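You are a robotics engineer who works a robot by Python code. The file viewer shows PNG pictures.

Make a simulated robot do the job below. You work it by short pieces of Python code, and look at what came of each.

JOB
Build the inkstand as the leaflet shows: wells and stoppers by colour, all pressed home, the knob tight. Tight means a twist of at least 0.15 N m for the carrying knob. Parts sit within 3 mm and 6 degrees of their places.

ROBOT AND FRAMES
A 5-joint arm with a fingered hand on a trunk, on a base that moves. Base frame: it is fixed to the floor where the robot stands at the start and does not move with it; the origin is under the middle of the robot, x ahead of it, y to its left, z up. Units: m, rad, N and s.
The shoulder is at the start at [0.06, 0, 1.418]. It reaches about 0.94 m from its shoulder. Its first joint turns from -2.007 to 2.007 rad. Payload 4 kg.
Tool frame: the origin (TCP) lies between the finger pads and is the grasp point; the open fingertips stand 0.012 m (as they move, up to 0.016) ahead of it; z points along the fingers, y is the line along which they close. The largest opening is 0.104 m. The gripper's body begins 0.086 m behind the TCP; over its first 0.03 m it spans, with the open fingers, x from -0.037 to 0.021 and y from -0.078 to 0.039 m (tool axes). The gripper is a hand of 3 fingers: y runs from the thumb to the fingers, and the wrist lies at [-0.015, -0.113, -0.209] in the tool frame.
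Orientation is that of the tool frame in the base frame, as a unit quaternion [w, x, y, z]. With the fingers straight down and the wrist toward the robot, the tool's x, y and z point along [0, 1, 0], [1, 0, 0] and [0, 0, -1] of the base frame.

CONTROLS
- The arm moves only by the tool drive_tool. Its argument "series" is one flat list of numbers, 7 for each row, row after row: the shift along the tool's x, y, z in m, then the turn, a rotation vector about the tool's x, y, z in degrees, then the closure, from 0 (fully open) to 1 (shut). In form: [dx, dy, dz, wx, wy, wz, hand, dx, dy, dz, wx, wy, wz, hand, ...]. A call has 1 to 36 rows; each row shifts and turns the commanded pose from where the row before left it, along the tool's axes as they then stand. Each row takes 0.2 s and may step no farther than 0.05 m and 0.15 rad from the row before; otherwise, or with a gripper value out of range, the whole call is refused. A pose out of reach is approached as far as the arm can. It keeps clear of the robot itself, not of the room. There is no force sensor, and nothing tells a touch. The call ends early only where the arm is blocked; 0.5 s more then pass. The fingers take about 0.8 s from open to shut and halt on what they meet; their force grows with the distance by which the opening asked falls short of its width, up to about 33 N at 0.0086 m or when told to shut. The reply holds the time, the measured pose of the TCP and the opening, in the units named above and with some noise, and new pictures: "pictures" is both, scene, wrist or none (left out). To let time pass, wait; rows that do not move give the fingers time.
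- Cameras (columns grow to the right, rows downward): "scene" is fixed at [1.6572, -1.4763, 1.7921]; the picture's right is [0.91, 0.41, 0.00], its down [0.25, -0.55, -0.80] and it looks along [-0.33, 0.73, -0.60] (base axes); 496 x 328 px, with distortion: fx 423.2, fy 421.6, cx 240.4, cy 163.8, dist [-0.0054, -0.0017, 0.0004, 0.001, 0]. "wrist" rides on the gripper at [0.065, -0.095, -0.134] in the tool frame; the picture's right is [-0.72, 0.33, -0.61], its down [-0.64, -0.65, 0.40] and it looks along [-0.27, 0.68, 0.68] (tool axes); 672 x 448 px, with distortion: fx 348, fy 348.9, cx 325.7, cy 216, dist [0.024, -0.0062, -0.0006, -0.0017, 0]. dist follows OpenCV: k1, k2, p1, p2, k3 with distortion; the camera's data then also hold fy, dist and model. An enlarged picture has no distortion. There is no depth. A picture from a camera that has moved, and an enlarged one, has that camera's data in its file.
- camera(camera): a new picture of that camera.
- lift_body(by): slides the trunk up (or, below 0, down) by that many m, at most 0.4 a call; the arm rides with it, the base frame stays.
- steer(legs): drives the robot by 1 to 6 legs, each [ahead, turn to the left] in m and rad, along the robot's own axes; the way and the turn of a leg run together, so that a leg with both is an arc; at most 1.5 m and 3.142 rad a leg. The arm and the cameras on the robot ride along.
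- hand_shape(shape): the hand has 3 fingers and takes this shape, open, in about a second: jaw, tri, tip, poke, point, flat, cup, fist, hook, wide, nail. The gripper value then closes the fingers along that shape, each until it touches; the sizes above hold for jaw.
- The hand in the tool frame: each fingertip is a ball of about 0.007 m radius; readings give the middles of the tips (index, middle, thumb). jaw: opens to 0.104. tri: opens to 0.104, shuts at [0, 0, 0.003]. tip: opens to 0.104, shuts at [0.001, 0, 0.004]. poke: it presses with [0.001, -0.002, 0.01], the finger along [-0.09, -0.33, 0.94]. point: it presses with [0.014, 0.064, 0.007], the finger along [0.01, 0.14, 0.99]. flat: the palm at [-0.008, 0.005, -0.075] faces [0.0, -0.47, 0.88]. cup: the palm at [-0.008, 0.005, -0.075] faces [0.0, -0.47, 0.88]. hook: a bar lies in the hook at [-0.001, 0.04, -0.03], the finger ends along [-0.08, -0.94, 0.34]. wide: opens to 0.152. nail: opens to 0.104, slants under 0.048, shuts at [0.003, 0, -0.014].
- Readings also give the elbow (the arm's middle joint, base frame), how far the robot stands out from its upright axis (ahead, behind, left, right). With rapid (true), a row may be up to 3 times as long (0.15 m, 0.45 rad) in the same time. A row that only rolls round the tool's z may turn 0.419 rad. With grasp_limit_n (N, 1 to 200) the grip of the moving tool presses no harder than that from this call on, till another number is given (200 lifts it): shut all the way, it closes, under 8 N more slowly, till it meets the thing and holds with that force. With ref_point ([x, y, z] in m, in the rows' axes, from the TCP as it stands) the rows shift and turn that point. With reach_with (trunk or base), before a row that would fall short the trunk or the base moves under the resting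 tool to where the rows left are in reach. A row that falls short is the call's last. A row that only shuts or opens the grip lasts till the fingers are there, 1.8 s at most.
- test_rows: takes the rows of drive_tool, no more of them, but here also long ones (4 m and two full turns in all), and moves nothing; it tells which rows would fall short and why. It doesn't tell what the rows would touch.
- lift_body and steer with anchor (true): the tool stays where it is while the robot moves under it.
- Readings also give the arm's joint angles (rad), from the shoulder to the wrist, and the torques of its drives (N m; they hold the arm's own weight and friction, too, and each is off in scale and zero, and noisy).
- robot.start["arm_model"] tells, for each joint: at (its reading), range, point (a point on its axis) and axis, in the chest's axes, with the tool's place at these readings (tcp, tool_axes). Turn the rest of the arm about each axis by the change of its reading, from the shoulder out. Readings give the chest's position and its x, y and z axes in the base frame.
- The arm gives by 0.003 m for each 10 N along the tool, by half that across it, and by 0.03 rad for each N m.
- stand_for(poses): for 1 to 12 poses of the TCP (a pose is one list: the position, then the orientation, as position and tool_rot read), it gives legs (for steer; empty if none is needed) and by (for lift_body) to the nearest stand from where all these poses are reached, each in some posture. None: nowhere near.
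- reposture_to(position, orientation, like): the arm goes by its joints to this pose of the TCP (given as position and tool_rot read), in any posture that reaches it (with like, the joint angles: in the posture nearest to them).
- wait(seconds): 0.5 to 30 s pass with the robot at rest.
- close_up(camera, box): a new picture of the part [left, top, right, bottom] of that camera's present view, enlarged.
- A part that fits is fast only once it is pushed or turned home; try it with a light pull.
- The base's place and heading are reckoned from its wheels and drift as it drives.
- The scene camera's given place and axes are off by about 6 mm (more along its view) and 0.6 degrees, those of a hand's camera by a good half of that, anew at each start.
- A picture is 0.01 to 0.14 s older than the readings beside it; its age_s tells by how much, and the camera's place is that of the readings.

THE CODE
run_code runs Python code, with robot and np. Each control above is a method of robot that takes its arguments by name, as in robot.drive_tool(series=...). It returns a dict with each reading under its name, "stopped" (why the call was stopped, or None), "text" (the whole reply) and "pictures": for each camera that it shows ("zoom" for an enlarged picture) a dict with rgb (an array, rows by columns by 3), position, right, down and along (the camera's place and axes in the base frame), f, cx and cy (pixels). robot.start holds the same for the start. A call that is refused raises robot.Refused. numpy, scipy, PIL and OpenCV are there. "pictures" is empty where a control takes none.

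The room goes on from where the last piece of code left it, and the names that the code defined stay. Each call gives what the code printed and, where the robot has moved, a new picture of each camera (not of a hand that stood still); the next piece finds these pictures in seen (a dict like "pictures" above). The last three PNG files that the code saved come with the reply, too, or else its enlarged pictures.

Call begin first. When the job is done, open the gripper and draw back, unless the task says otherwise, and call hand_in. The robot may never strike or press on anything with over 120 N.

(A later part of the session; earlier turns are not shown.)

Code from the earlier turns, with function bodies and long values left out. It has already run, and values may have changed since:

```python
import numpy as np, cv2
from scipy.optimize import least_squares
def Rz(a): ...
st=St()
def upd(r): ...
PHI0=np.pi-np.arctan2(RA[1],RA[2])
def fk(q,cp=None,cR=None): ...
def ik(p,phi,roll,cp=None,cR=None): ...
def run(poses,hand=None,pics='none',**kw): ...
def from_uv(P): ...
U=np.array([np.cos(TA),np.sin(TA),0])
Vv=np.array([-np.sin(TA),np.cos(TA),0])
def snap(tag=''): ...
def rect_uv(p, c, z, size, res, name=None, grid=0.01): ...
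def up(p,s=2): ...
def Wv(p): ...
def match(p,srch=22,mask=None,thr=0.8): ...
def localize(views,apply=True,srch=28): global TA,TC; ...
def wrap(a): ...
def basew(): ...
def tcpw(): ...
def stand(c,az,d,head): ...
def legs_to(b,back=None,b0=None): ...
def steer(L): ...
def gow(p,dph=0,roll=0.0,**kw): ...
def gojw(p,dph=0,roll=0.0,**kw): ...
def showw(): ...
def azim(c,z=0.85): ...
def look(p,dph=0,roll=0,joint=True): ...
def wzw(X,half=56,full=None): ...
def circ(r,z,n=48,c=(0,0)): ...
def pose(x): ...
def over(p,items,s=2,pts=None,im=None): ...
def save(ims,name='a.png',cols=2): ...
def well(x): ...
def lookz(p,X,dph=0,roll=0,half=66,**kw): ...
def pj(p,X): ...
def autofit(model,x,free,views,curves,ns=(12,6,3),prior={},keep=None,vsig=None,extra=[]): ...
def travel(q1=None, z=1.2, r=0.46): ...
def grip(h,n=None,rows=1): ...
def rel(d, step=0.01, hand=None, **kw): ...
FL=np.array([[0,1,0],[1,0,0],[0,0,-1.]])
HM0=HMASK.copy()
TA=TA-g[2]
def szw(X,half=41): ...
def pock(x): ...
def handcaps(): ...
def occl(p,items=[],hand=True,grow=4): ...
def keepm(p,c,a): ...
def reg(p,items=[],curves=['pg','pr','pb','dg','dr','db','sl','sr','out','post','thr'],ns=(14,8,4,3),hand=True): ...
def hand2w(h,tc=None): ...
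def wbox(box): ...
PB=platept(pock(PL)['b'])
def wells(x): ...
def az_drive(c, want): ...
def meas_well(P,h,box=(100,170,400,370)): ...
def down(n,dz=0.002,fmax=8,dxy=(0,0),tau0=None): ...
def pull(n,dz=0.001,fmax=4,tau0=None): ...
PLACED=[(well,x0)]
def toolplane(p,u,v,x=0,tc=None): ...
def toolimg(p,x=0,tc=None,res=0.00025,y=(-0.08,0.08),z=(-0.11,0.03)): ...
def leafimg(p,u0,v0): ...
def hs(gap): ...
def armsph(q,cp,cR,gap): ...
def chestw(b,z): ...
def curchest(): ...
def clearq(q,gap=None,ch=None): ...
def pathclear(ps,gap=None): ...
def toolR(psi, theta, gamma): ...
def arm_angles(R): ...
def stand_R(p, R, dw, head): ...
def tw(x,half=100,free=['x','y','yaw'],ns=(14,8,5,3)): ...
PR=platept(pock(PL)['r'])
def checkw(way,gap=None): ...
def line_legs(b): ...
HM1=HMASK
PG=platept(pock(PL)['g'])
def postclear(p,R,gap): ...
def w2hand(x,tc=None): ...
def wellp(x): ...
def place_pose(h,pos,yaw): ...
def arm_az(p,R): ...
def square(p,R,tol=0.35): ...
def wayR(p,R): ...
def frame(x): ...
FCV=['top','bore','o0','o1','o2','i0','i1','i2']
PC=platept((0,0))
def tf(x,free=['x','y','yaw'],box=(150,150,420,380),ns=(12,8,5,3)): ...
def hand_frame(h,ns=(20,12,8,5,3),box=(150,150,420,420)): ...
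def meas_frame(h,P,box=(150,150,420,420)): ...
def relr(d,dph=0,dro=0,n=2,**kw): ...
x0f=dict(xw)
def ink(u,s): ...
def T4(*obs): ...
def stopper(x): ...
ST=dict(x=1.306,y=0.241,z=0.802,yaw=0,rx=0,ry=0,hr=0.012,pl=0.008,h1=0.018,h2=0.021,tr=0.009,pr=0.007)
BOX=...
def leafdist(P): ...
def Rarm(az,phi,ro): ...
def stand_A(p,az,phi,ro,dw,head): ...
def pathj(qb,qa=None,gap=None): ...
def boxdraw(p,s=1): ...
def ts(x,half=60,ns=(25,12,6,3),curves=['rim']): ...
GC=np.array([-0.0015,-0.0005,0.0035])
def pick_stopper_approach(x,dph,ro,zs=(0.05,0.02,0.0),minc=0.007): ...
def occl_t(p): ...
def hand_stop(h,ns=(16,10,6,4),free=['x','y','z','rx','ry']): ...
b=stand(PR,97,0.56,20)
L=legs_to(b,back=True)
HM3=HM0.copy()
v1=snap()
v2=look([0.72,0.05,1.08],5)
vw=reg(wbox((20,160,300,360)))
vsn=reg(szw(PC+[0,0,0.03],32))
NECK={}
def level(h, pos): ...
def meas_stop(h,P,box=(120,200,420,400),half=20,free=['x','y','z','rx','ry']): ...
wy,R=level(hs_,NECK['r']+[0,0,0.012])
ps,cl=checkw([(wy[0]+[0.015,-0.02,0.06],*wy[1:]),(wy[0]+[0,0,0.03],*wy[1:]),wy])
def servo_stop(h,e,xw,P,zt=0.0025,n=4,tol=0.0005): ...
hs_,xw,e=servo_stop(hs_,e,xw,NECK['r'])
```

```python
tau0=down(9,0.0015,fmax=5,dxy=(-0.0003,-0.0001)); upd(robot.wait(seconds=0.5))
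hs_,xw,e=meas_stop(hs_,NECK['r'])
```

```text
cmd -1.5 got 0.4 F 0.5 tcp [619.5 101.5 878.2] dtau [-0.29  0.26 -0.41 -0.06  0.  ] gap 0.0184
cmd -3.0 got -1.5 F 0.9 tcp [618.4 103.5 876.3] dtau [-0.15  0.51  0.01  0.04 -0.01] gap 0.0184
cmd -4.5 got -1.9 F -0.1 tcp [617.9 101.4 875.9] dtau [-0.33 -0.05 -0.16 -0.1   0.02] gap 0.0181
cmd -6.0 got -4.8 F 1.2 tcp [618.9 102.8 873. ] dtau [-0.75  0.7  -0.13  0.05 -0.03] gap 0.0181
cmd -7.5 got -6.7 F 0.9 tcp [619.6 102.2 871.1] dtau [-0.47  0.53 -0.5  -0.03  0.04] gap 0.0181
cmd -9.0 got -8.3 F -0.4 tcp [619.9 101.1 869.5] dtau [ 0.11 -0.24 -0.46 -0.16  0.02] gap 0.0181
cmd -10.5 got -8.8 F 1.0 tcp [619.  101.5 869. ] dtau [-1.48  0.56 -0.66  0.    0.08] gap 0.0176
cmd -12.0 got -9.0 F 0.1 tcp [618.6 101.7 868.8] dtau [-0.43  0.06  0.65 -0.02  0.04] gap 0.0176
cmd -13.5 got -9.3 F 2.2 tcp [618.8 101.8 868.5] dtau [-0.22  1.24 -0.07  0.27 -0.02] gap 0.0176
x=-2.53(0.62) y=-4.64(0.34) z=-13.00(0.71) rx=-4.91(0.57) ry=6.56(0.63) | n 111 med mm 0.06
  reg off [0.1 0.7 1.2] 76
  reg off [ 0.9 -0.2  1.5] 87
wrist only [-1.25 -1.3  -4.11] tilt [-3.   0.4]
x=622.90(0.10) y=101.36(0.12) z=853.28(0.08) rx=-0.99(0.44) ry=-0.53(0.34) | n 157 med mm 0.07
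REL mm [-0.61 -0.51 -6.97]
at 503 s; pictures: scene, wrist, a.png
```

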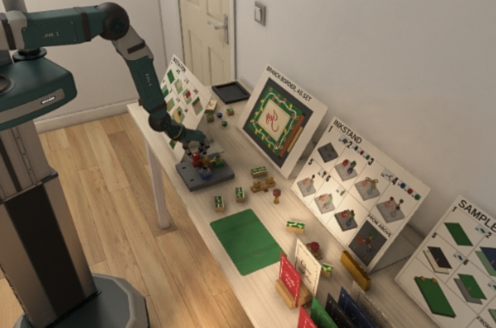

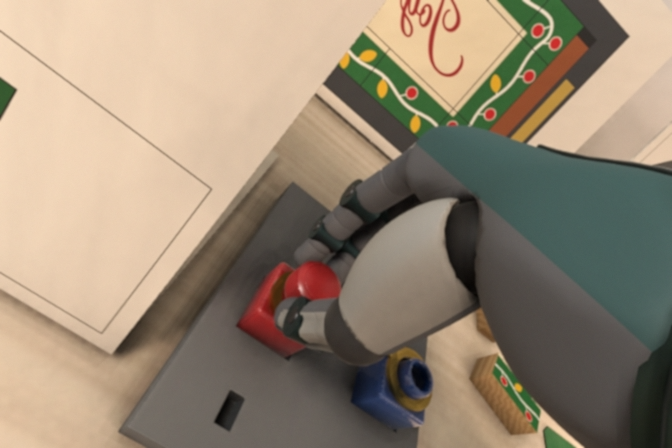

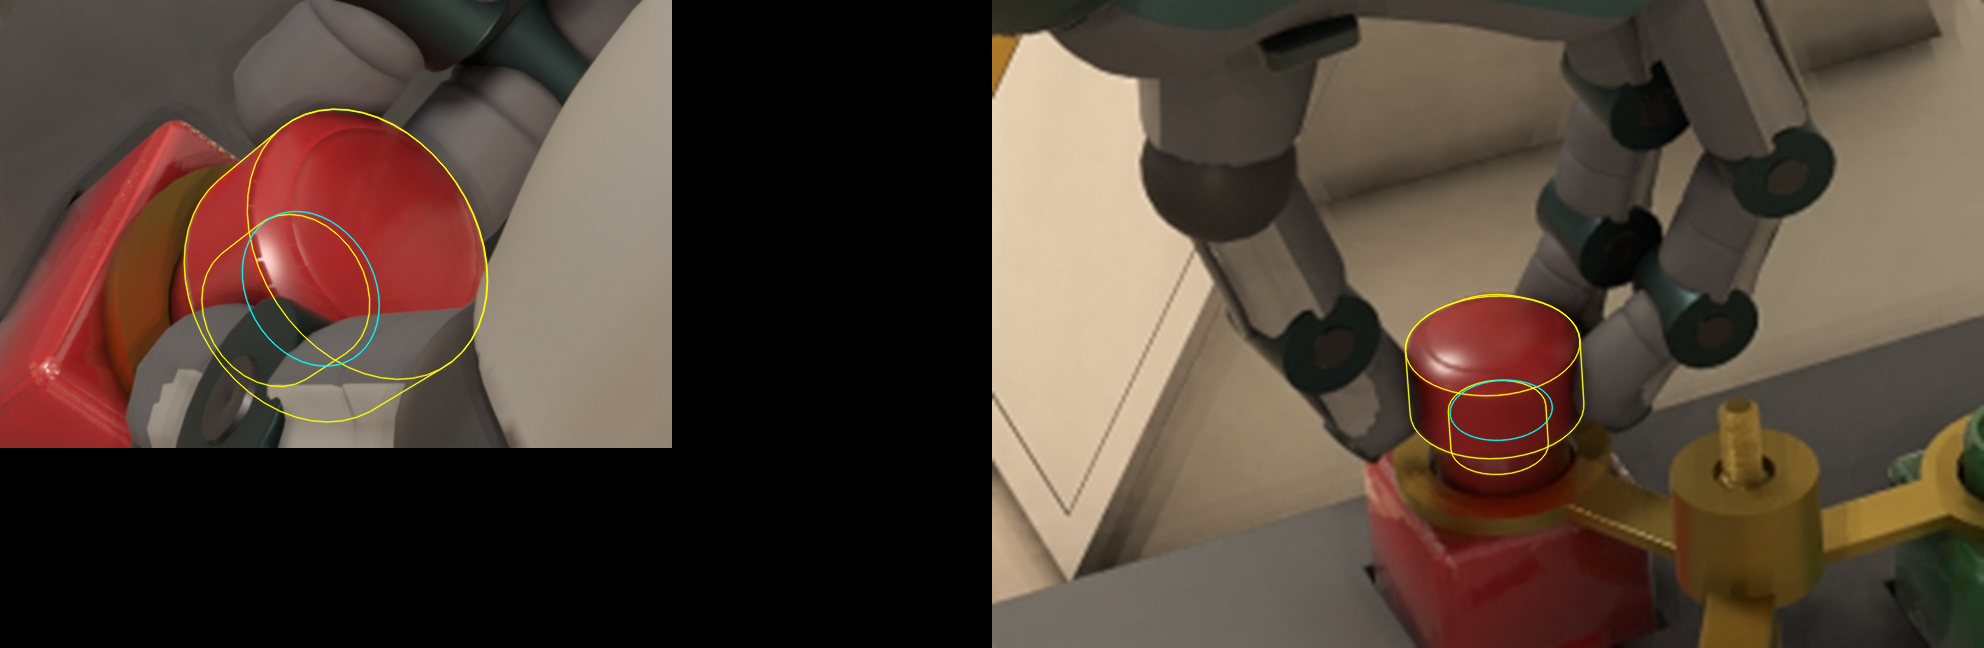

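```python
def sv(P=None,half=20):
    z=szw((NECK['r'] if P is None else P)+[0,0,0.005],half); z['off']=np.array([0.0009,-0.0002,0.0015]); return z
grip(1.0,18)
down(7,0.0015,fmax=14,tau0=tau0); upd(robot.wait(seconds=0.6)); print(st.tips.ravel()); a1=sv()
grip(1.0,8)
zc=st.p[2]
for i in range(12):
    rel([0,0,0.0015]); F=(st.tau[1]-tau0[1])/0.56; print('dz %.1f F %.1f'%((st.p[2]-zc)*1000,F),st.gap)
    if st.p[2]-zc>0.0045 or F<-3: break
upd(robot.wait(seconds=0.5)); a2=sv()
x0s=dict(ST,x=NECK['r'][0],y=NECK['r'][1],z=NECK['r'][2]-0.007)
save([over(a,[(stopper,x0s),PLACED[1]],2) for a in (a1,a2)])
```

```text
cmd -1.5 got -0.2 F 6.8 tcp [618.8 102.1 867.6] dtau [ 1.08  3.85  1.69  0.78 -0.14] gap 0.0172
cmd -3.0 got -0.4 F 8.5 tcp [618.9 102.3 867.4] dtau [ 1.53  4.85  1.33  1.   -0.07] gap 0.0172
cmd -4.5 got -0.8 F 11.7 tcp [619.3 102.5 867. ] dtau [ 1.58  6.67  2.09  1.47 -0.15] gap 0.0173
cmd -6.0 got -1.2 F 12.4 tcp [619.2 102.8 866.6] dtau [ 0.45  7.08  2.12  1.71 -0.12] gap 0.0175
cmd -7.5 got -1.8 F 13.7 tcp [618.6 102.8 866. ] dtau [-0.19  7.79  1.82  1.91 -0.14] gap 0.0172
cmd -9.0 got -3.0 F 16.6 tcp [617.6 103.4 864.8] dtau [-1.25  9.49  2.97  2.38 -0.06] gap 0.0172
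[ 0.0069  0.0119  0.005  -0.012   0.0144  0.0031  0.0011 -0.0171  0.0029]
dz -1.5 F 10.8 0.0183
dz -1.3 F 8.5 0.0173
dz -1.0 F 3.7 0.0178
dz -0.8 F 3.6 0.0177
dz -0.4 F 0.3 0.0177
dz 0.4 F -1.4 0.0178
dz 2.9 F -1.4 0.0168
dz 3.8 F -2.6 0.0168
dz 5.6 F -2.6 0.0168
at 512 s; pictures: scene, wrist, a.png
```

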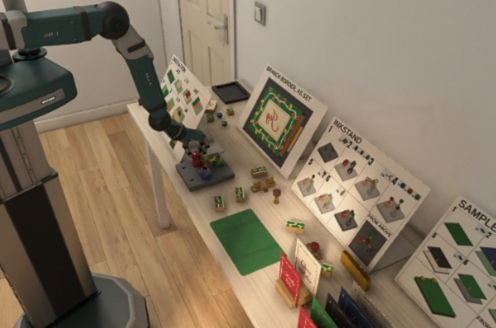

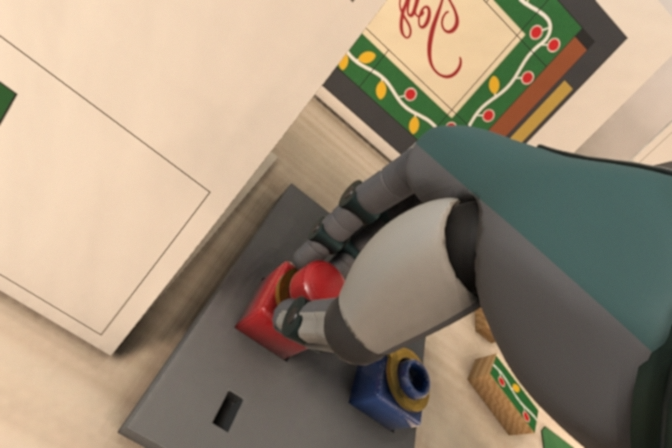

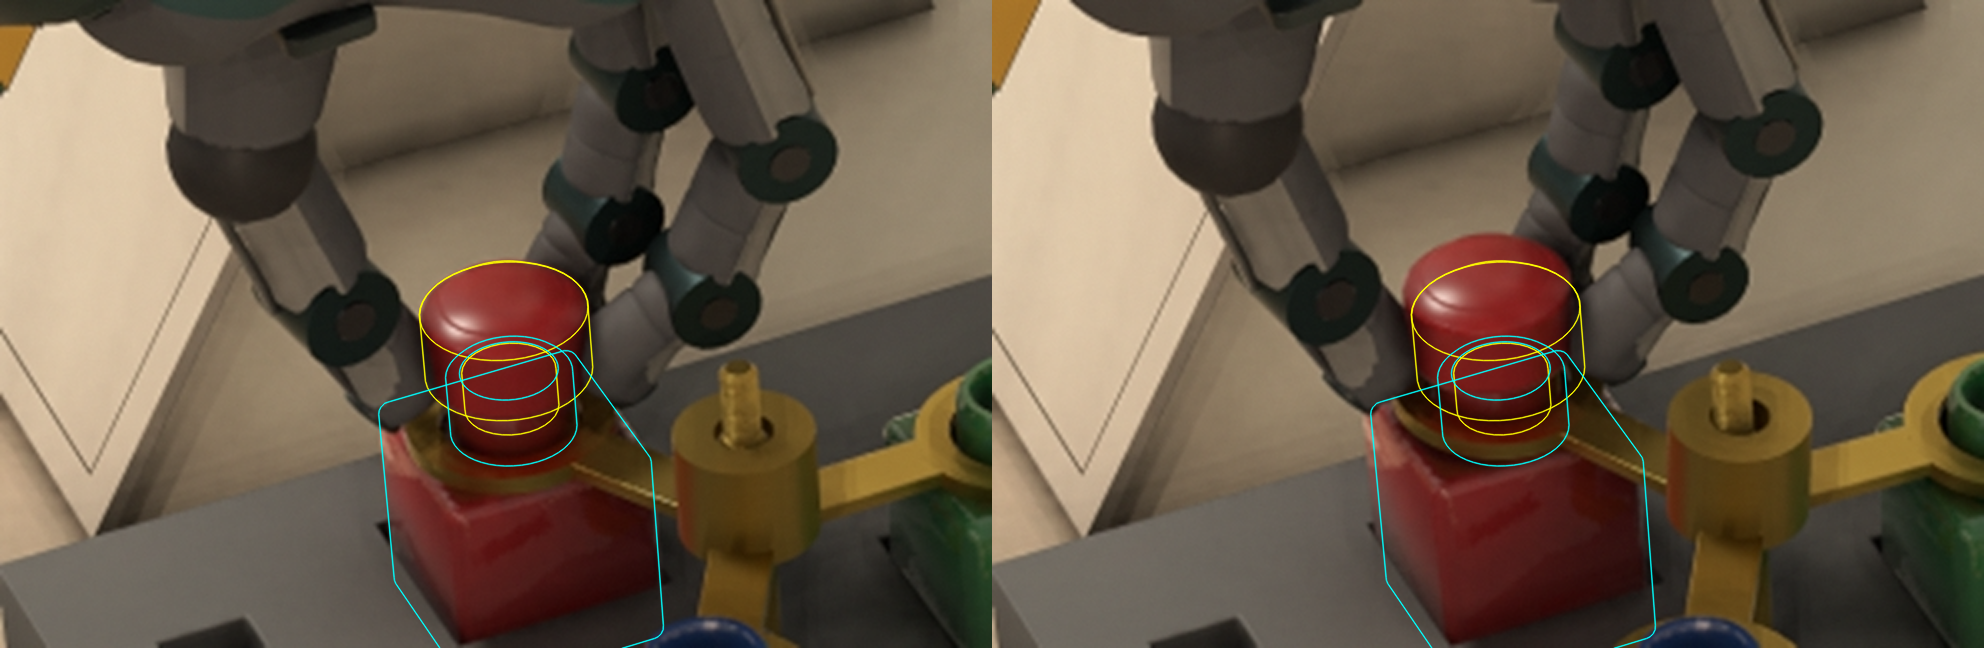

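```python
down(8,0.0015,fmax=5,tau0=tau0); upd(robot.wait(seconds=0.5)); rel([0,0,0.002])
grip(0.67); print(st.gap); rel([0,0,0.02],0.005); rel([0.01,-0.01,0.05],0.015); upd(robot.wait(seconds=0.5))
def status(items):
    vw=reg(wbox((20,160,400,448))); vsn=reg(szw(PC+[0,0,0.03],32)); vw['m']=occl(vw,[],True,0); out=[]
    for nm,model,x,cv,free in items:
        x1,obs=autofit(model,x,free,[vw,vsn],cv,ns=(8,5,3),keep=keepm,prior={k:0.1 for k in('rx','ry') if k in free}); print('   ',nm,'shift mm',(np.array([x1[k]-x[k] for k in 'xyz'])*1000).round(2)); out.append((model,x1))
    return vw,vsn,out
vw,vsn,out=status([('frame',frame,x0f,FCV,['x','y','z','yaw','rx','ry']),('red stopper',stopper,x0s,['rim','head'],['x','y','z','rx','ry'])])
save([over(vw,out,1),up(vsn,2)])
```

```text
cmd -1.5 got -0.2 F -1.3 tcp [620.8 102.2 869.3] dtau [-0.32 -0.74 -0.32 -0.38  0.01] gap 0.0174
cmd -3.0 got -2.3 F -0.2 tcp [619.2 101.6 867.2] dtau [-0.56 -0.12  0.18 -0.18  0.04] gap 0.0174
cmd -4.5 got -3.8 F -0.3 tcp [620.  101.8 865.7] dtau [-0.13 -0.18 -0.1  -0.24  0.02] gap 0.0174
cmd -6.0 got -5.0 F 0.4 tcp [618.5 100.5 864.5] dtau [0.01 0.25 0.84 0.03 0.06] gap 0.0174
cmd -7.5 got -4.7 F 2.4 tcp [620.  102.5 864.8] dtau [0.46 1.39 0.62 0.63 0.02] gap 0.0176
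cmd -9.0 got -5.2 F 6.8 tcp [620.3 102.8 864.3] dtau [ 1.35  3.87  1.97  0.92 -0.11] gap 0.0181
0.0339
  reg off [ 0.4 -0.9  0.1] 93
  reg off [ 0.9 -0.2  1.7] 105
x=662.57(0.09) y=125.08(0.09) z=852.05(0.11) yaw=0.69(0.11) rx=0.15(0.16) ry=-0.21(0.18) | n 146 med mm 0.1
    frame shift mm [-0.94  0.35 -0.18]
x=623.13(0.20) y=100.73(0.21) z=853.33(0.16) rx=-1.50(0.71) ry=0.21(0.78) | n 78 med mm 0.12
    red stopper shift mm [-0.38 -1.15  0.09]
at 520 s; pictures: scene, wrist, a.png
```

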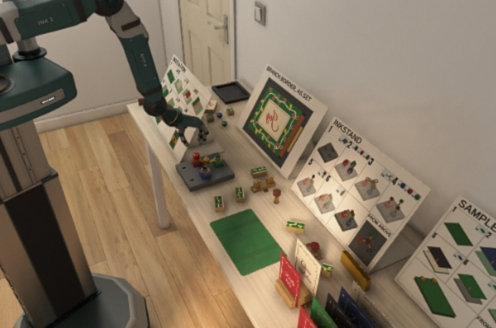

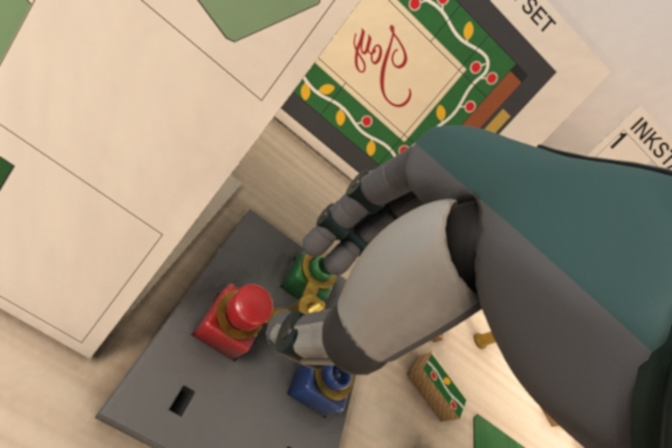

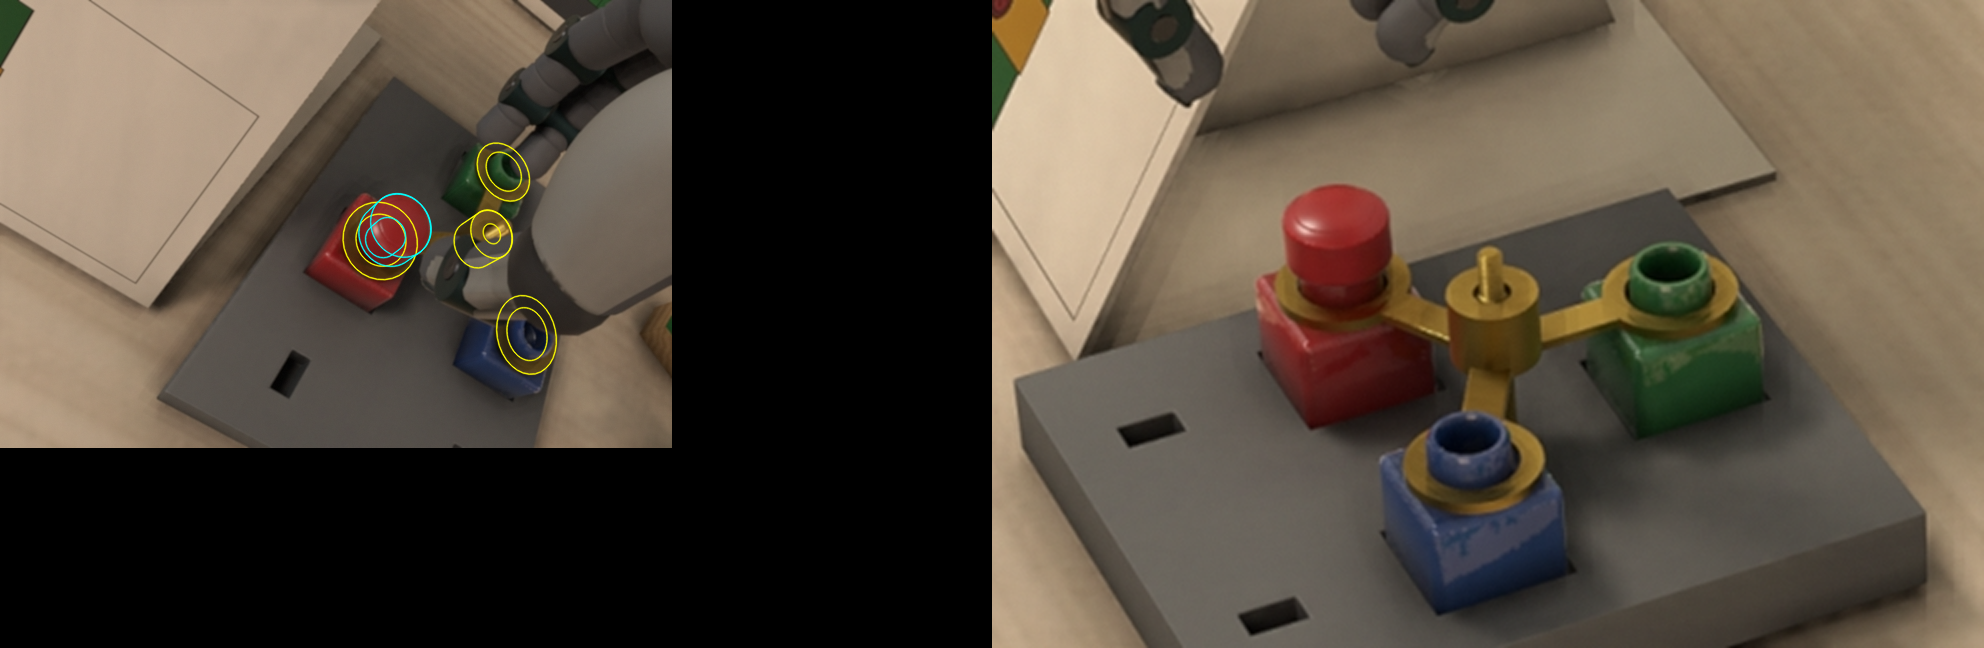

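```python
PLACED[3]=out[0]; PLACED.append(out[1])
def legcheck(L,q=None):
    b=basew().copy(); q=st.q if q is None else q; m=[9,9]
    for a,t in L:
        for s in range(20):
            b[2]+=t/40; b[:2]+=a/20*np.array([np.cos(b[2]),np.sin(b[2])]); b[2]+=t/40
            m[0]=min(m[0],clearq(q,None,chestw(b,st.cp[2]))[0]); m[1]=min(m[1],np.hypot(b[0]-0.06,b[1]-0.045),np.hypot(b[0]-0.06,b[1]-0.53),np.hypot(b[0]-1.34,b[1]-0.05),0.6-b[1])
    return np.round(m,3),b
def route(pts,head,back=False):
    b=basew().copy(); L=[]
    for i,p in enumerate(pts):
        d=np.array(p)-b[:2]; bk=back[i] if isinstance(back,(list,tuple)) else back; a=np.arctan2(d[1],d[0])+(np.pi if bk else 0)
        L+=[[0,float(wrap(a-b[2]))],[float(np.linalg.norm(d))*(-1 if bk else 1),0]]; b=np.r_[p,a]
    L.append([0,float(wrap(np.radians(head)-b[2]))]); return [l for l in L if abs(l[0])+abs(l[1])>0.003]
gow([0.66,0.03,1.05]); gojw([0.68,0.0,1.2]); travel(q1=0.6)
BS=np.array([0.3145,0.333]); GS=np.array([0.39,0.322])
bL=stand(BS,12,0.575,50); print(bL)
L=route([(-0.45,-0.50),bL[:2]],50,[True,False]); print(L,legcheck(L))
```

```text
[-0.2834  0.1527  0.8727]
[[0, -0.34188943983333786], [-1.1038634209480025, 0], [0, 1.3055129035923247], [0.6736533960763005, 0], [0, -0.4481733389436737]] (array([0.015, 0.36 ]), array([-0.2834,  0.1527,  0.8727]))
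at 528 s; pictures: scene, wrist
```

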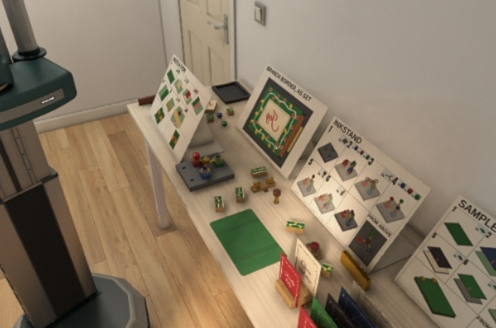

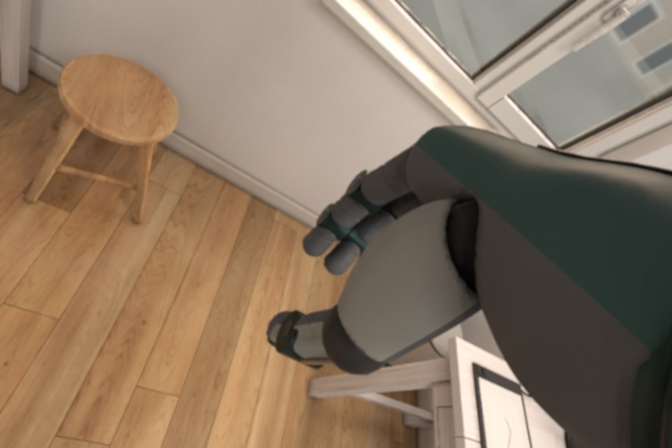

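```python
travel(q1=1.15)
bL=stand(BS,11,0.62,45); print(bL)
L=route([(-0.48,-0.52),bL[:2]],45,[True,False]); c=legcheck(L); print(L,c); assert c[0][0]>0.08 and c[0][1]>0.39
steer(L[:2]); steer(L[2:]); HMASK=HM1
travel(q1=0.55); v1=snap(); v2=look([0.2,0.33,1.15],12); localize([v1,v2]); print(basew(),azim(BS,0.95))
rect_uv(v2,(0.34,0.35),0.821,0.26,0.0004,'a.png',grid=0.02);
```

```text
[-0.3337  0.1574  0.7854]
[[0, -0.324664466930495], [-1.1343346615955698, 0], [0, 1.3254907127603364], [0.6930763953938979, 0], [0, -0.5726425836142441]] (array([0.122, 0.409]), array([-0.3337,  0.1574,  0.7854]))
base now [-0.4697 -0.5067] 2.1
base now [-0.3282  0.1782] 45.4
loc n 52 d [-3.2 20.9 10.9] med 0.54 inl 0.62
loc n 260 d [-0.2  0.   0.3] med 0.24 inl 0.99
[-0.3274  0.1655  0.782 ] 10.293866901716266
at 550 s; pictures: scene, wrist, a.png
```

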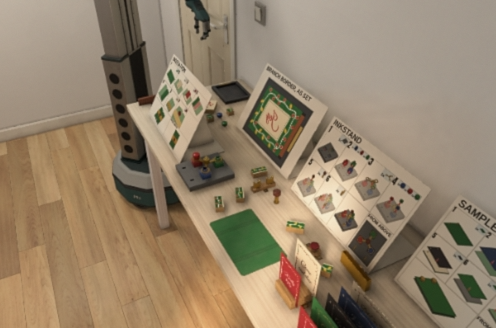

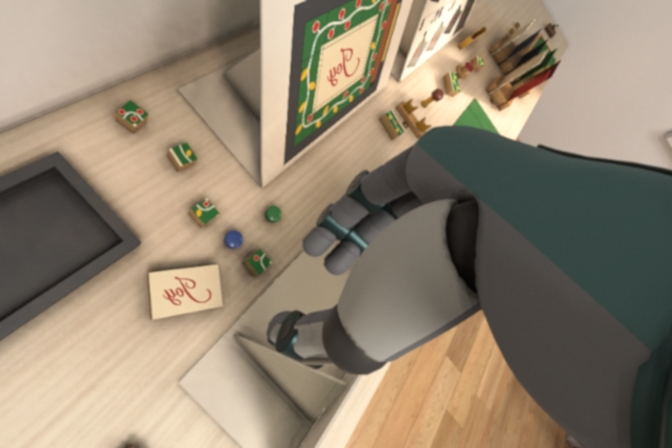

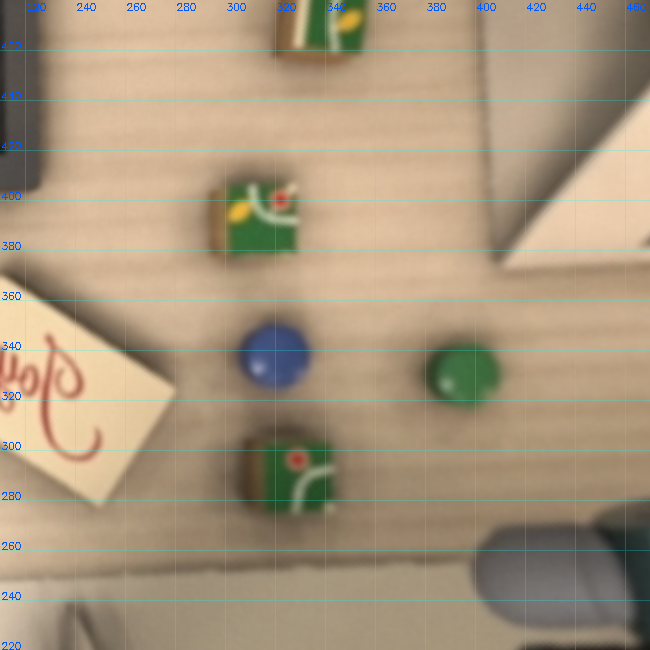

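```python
v3=look([0.33,0.36,1.12],18); v4=look([0.18,0.30,1.05],5); v5=look([0.1,0.4,1.12],15,0.3)
for v in (v1,v2,v3,v4,v5):
    w=Wv(v); m=match(w,22,HMASK); X=np.array([a for a,_ in m]); e=np.array([pj(w,a)[0]-b for a,b in m])
    for nm,sel in (('blocks',X[:,0]<0.39),('branch',(X[:,0]>0.39)&(X[:,0]<0.84)&(X[:,1]>0.36)),('rest',(X[:,0]>0.6)&((X[:,1]<0.36)|(X[:,0]>0.84)))):
        if sel.any(): print(nm,sel.sum(),np.median(e[sel],0).round(2),end=' | ')
    print()
save([rect_uv(v,(0.30,0.35),0.821,0.4,0.0006,grid=0.05) for v in (v3,v4)])
```

```text
blocks 14 [-0.1   0.75] | branch 114 [-0.02  0.41] | 
blocks 18 [-0.02 -0.08] | branch 107 [ 0.06 -0.41] | rest 8 [-0.1  -0.42] | 
blocks 11 [0.02 1.37] | branch 131 [-0.17  0.62] | rest 5 [0.04 0.03] | 
blocks 14 [-1.75  0.08] | branch 66 [-1.05 -0.32] | rest 7 [-0.63 -0.28] | 
blocks 5 [0.08 1.  ] | branch 8 [-0.18  0.61] | rest 4 [-2.48 -1.34] |
at 557 s; pictures: scene, wrist, a.png
```

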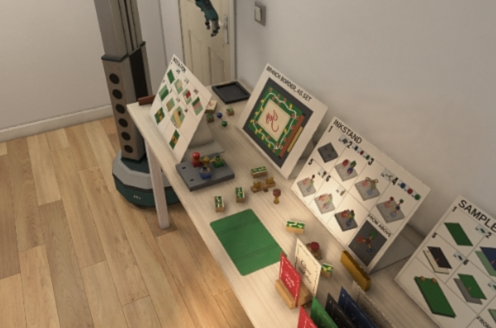

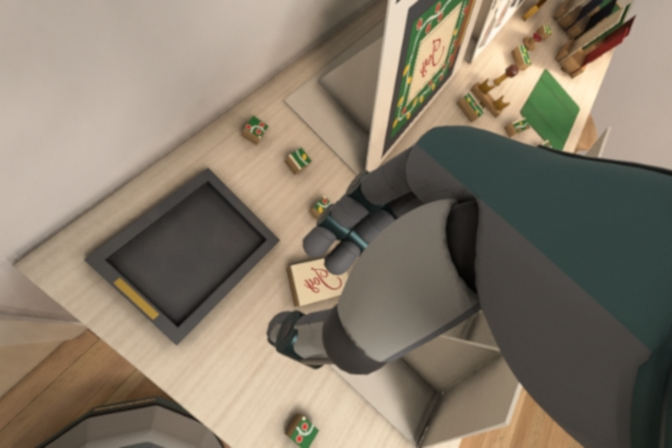

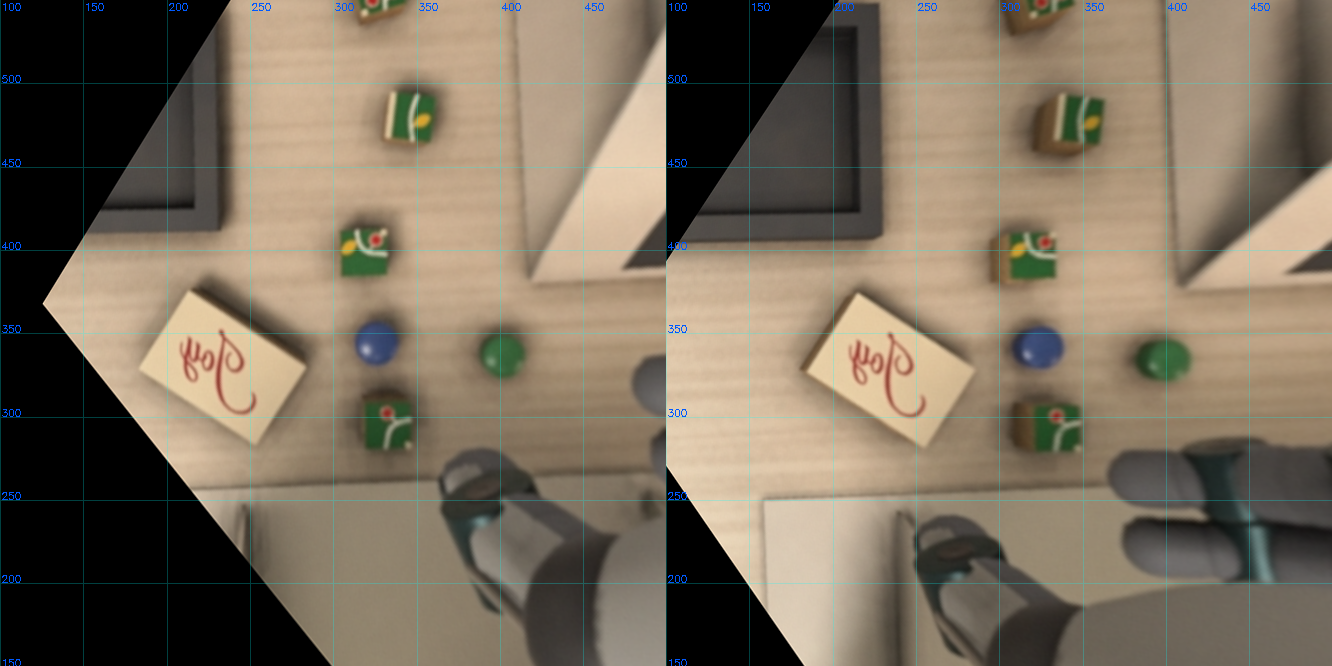

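```python
_rect_uv=rect_uv
def rect_uv(*a,**k):
    global U,Vv
    U=np.array([np.cos(TA),np.sin(TA),0]); Vv=np.array([-np.sin(TA),np.cos(TA),0]); return _rect_uv(*a,**k)
localize([v1,v2,v3,v4,v5])
rect_uv(v3,(0.34,0.35),0.822,0.26,0.0004,'b.png',grid=0.02)
BOX+= [((0.298,0.374,0.8),(0.329,0.405,0.824)),((0.307,0.268,0.8),(0.338,0.30,0.824)),((0.175,0.275,0.8),(0.277,0.372,0.824))]
gow([0.2,0.32,1.12],5); upd(robot.lift_body(by=-0.12))
za=lookz([0.24,0.30,0.97],[0.35,0.328,0.82],0,half=110); zb=lookz([0.35,0.29,0.97],[0.35,0.328,0.82],10,half=110)
XS={}
for k,P_ in (('b',BS),('g',GS)):
    x=dict(ST,x=P_[0],y=P_[1],z=0.8017); XS[k],_=autofit(stopper,x,['x','y'],[za,zb],['rim'],ns=(16,8,4),vsig=0.0007)
    q=ik(from_uv([P_[0],P_[1],0.8185])[0],PHI0,0); print(q,clearq(q,0.035))
save([over(p,[(stopper,XS['b']),(stopper,XS['g'])],1) for p in (za,zb)])
```

```text
loc n 517 d [ 0.5  0.2 -0.6] med 0.27 inl 0.93
x=317.48(0.54) y=332.65(0.50) | n 82 med mm 0.07
  offs [[-0.7, 0.5, -0.2], [0.7, -0.5, 0.6]]
[ 0.6005  1.3221  1.4552 -0.2815  0.    ] (np.float64(0.00022085408560599054), 2, np.float64(0.0035028655775675155))
x=393.56(0.59) y=321.63(0.50) | n 66 med mm 0.12
  offs [[-0.7, 0.5, -0.5], [0.7, -0.5, 0.5]]
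[ 0.6359  1.4565  1.0883 -0.049   0.    ] (np.float64(0.018218705605045425), 3, np.float64(0.0035037710294432145))
at 565 s; pictures: scene, wrist, b.png, a.png
```

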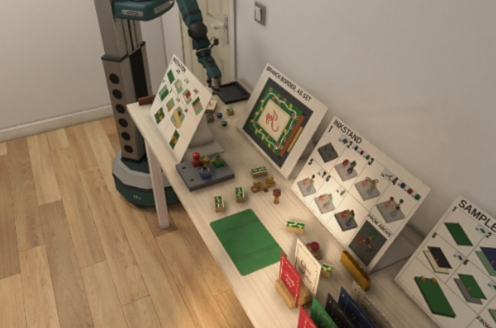

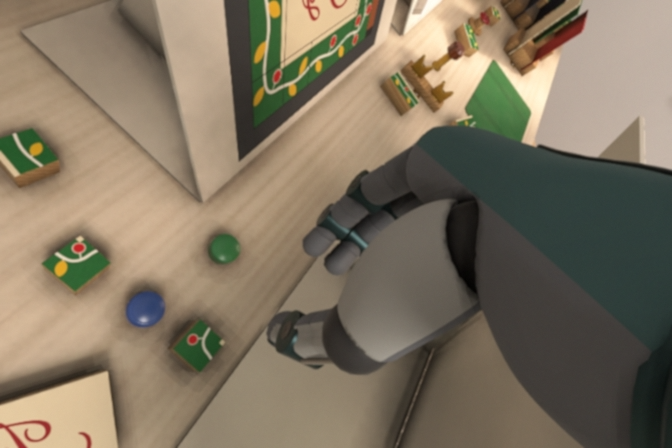

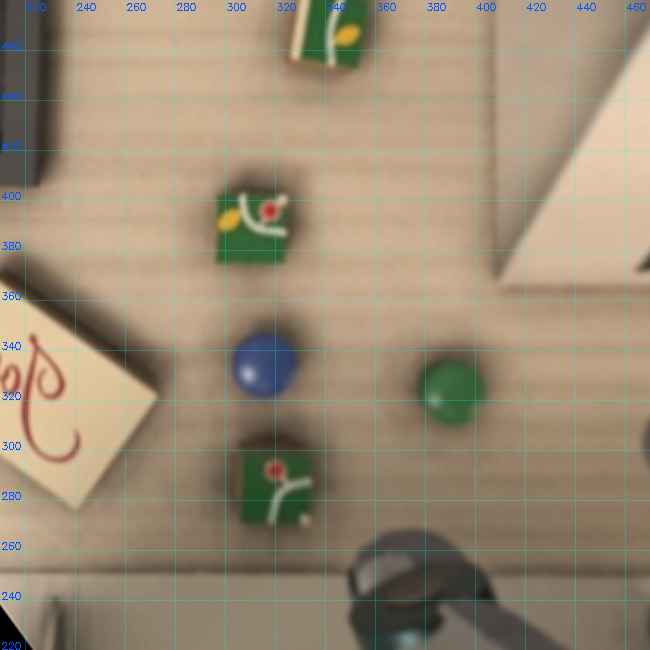

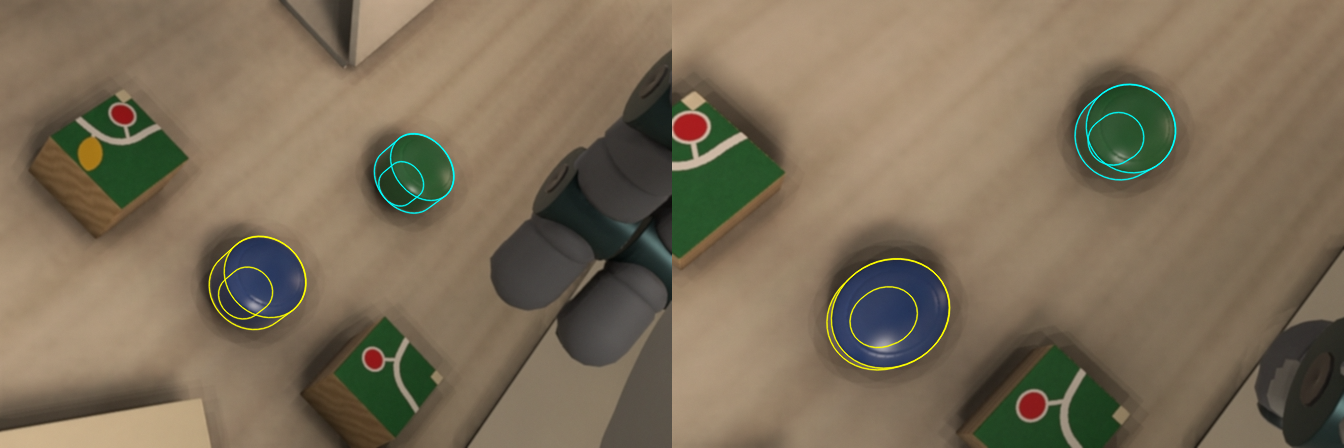

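```python
BOX[-1]=((0.175,0.275,0.8),(0.274,0.372,0.823))
xs=XS['b']; grip(0.6); grip(0.69); print(st.gap)
gow([xs['x']+0.002,xs['y'],0.92])
xs,e,ims=pick_stopper_approach(xs,0,0,zs=(0.045,0.022,0.01),minc=0.002); ims.append(szw([0.31,0.333,0.83],16)['rgb']); save(ims); print(clearq(st.q))
```

```text
0.0311
clear [0.0352 0.0481]
x=315.60(0.07) y=332.23(0.06) | n 51 med mm 0.09
off mm [ -1.7  -1.7 -43.4] tau [  0.16 -22.64  -6.08  -0.95   0.04]
clear [0.0158 0.0252]
x=315.24(0.07) y=332.37(0.06) | n 55 med mm 0.07
off mm [ -0.7   0.9 -21.6] tau [ -0.4  -22.76  -5.98  -0.99   0.05]
clear [0.0094 0.0132]
x=315.71(0.07) y=332.81(0.07) | n 53 med mm 0.06
off mm [  0.8  -0.3 -11.5] tau [ -0.16 -22.36  -6.36  -0.96  -0.02]
(np.float64(0.010014122244546739), 1, np.float64(0.013977652646172123))
at 572 s; pictures: scene, wrist, a.png
```

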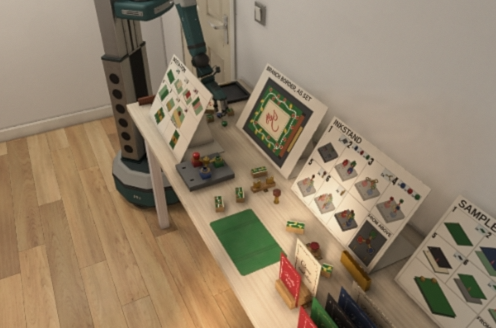

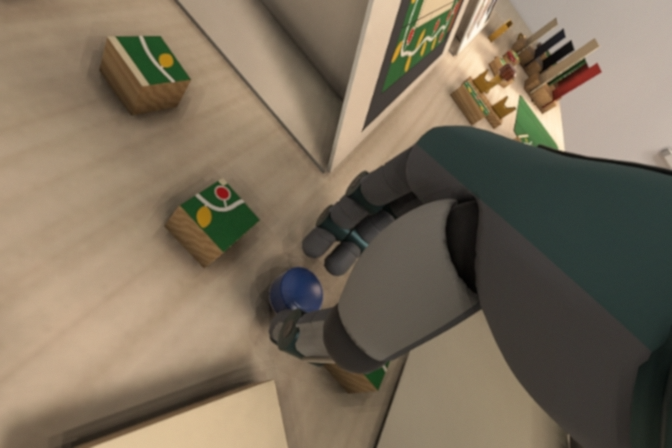

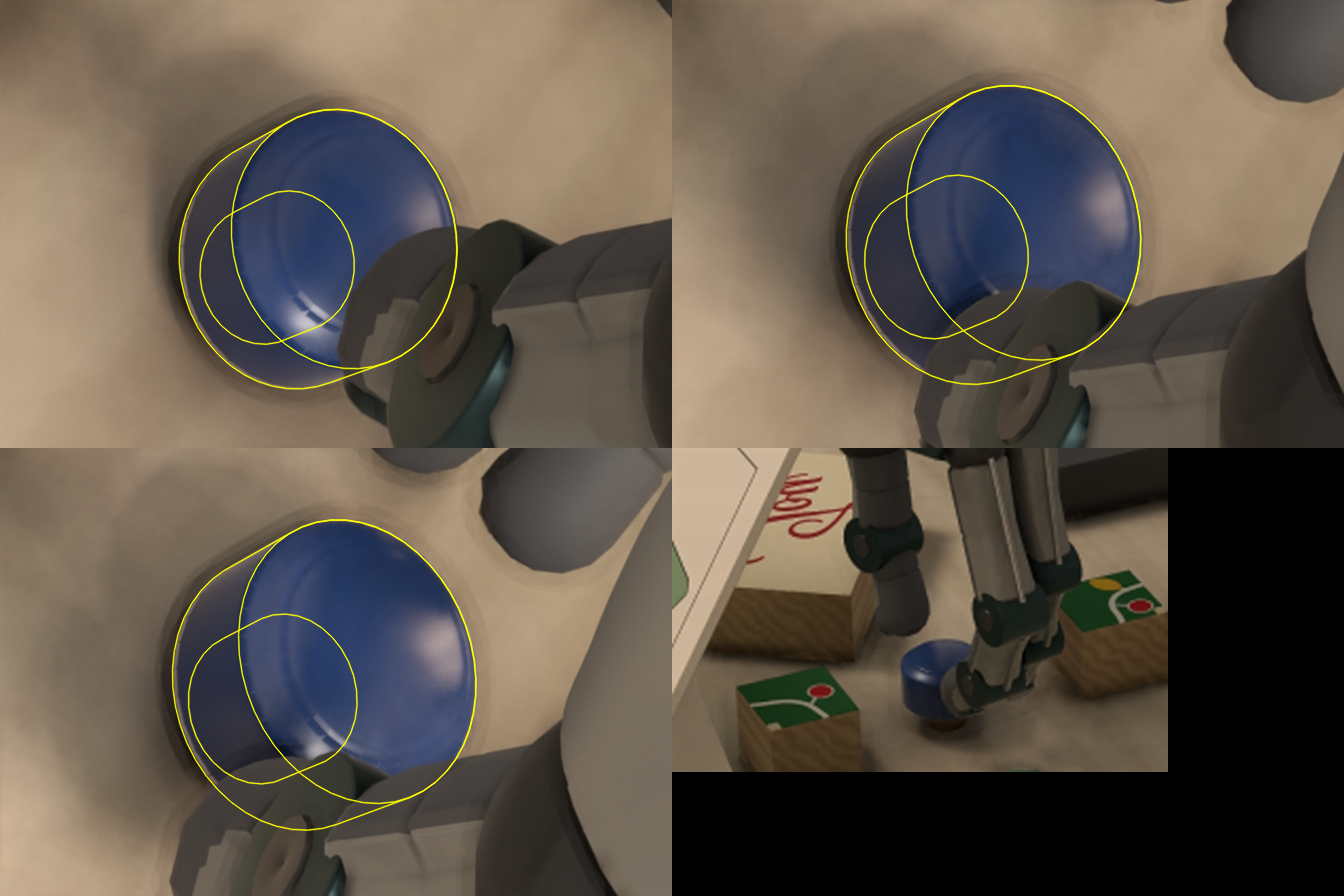

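```python
rel([0,0,-0.011],0.003); upd(robot.wait(seconds=0.5))
def ts(x,half=60,ns=(25,12,6,3),curves=['rim']):
    z=Wv(wzw([x['x'],x['y'],x['z']+0.015],half)); z['m']=occl_t(z); x,_=autofit(stopper,x,['x','y'],[z],curves,ns=ns,keep=keepm); return x,z
xs,z=ts(xs); p,R=tcpw(); e=np.array([xs['x'],xs['y'],xs['z']+0.013])-p-R@GC; print(e*1000); i1=over(z,[(stopper,xs)],1)
assert np.abs(e).max()<0.0028
hs_=w2hand(xs); hs_['yaw']=0
grip(1.0,10); print(st.gap,st.tips.ravel())
rel([0,0,0.03],0.008); upd(robot.wait(seconds=0.7))
hs_,im=hand_stop(hs_,ns=(30,18,10,6,4)); save([i1,im,szw(tcpw()[0],16)['rgb']]); print(st.gap,st.tips.ravel())
```

```text
x=316.21(0.06) y=332.20(0.06) | n 72 med mm 0.05
[-0.2098 -1.222  -0.9908]
0.0212 [ 0.0061  0.0162  0.0041 -0.0111  0.0172  0.0028  0.0002 -0.0175  0.0042]
x=-0.21(0.56) y=-3.63(0.31) z=-17.46(0.64) rx=-1.03(0.54) ry=3.64(0.59) | n 124 med mm 0.09
0.019 [ 0.0061  0.0162  0.0041 -0.0112  0.0158  0.0034  0.0002 -0.0175  0.0042]
at 577 s; pictures: scene, wrist, a.png
```

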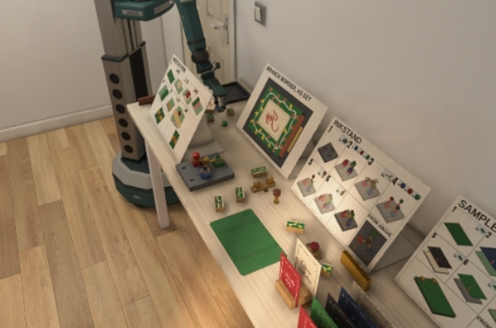

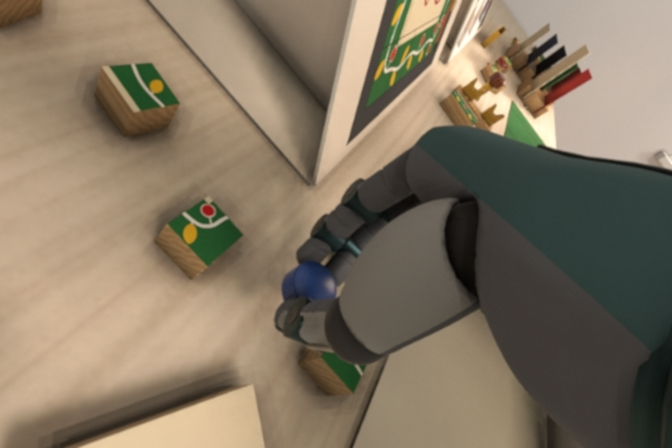

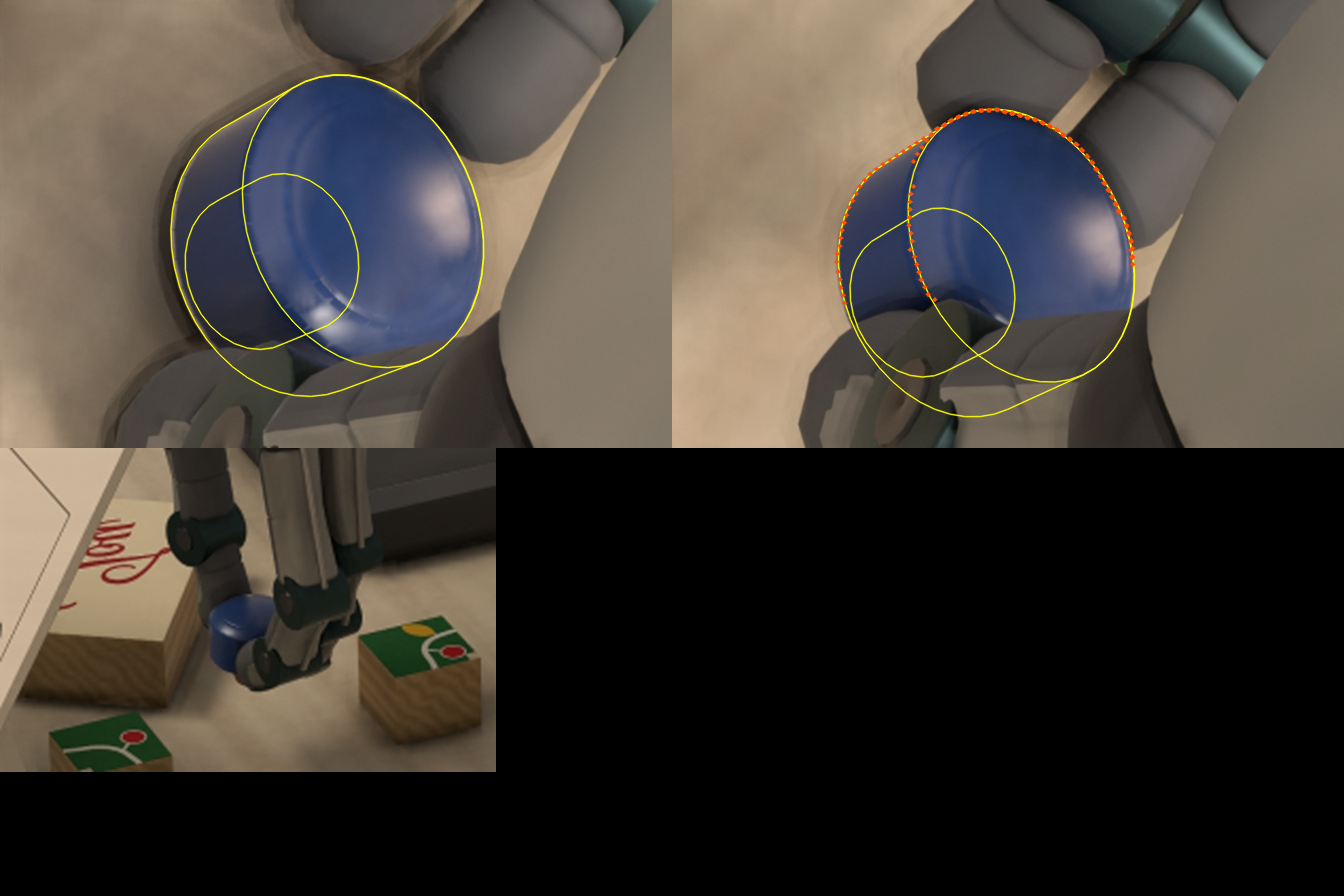

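```python
def left_to_plate(P,az):
    global HMASK
    p,R=tcpw(); ps,cl=checkw([([p[0],p[1],0.92],0,0),([0.26,0.32,1.0],0,0),([0.22,0.31,1.08],0,0)]); assert cl[0]>0.01; run(ps)
    upd(robot.lift_body(by=0.12)); travel(q1=1.15)
    b=stand(P,az,0.56,20); L=route([(-0.48,-0.52),b[:2]],20,[True,False]); c=legcheck(L); print(L,c); assert c[0][0]>0.08 and c[0][1]>0.385
    steer(L[:2]); steer(L[2:]); travel(q1=-1.3); HMASK=HM3
    v1=snap(); v2=look([0.72,0.05,1.08],5); localize([v1,v2]); localize([v1,v2])
left_to_plate(PB,92); hs_,im=hand_stop(hs_); save(im)
```

```text
clear [0.0436 0.0572]
[[0, 0.5694056063780959], [-0.7014586595362824, 0], [0, -1.315504267927419], [1.1619926382391859, 0], [0, 0.3125391952609258]] (array([0.118, 0.405]), array([ 0.6812, -0.4776,  0.3491]))
base now [-0.4758 -0.5235] 77.9
base now [ 0.6615 -0.4699] 20.2
loc n 311 d [-6.1 -2.9 -0.1] med 0.46 inl 0.71
loc n 284 d [-0.  -0.  -0.1] med 0.42 inl 0.77
loc n 310 d [-0.  -0.   0.1] med 0.48 inl 0.71
x=1.43(0.72) y=-4.26(0.36) z=-17.45(0.82) rx=-1.45(0.49) ry=3.18(0.81) | n 96 med mm 0.04
at 609 s; pictures: scene, wrist, a.png
```

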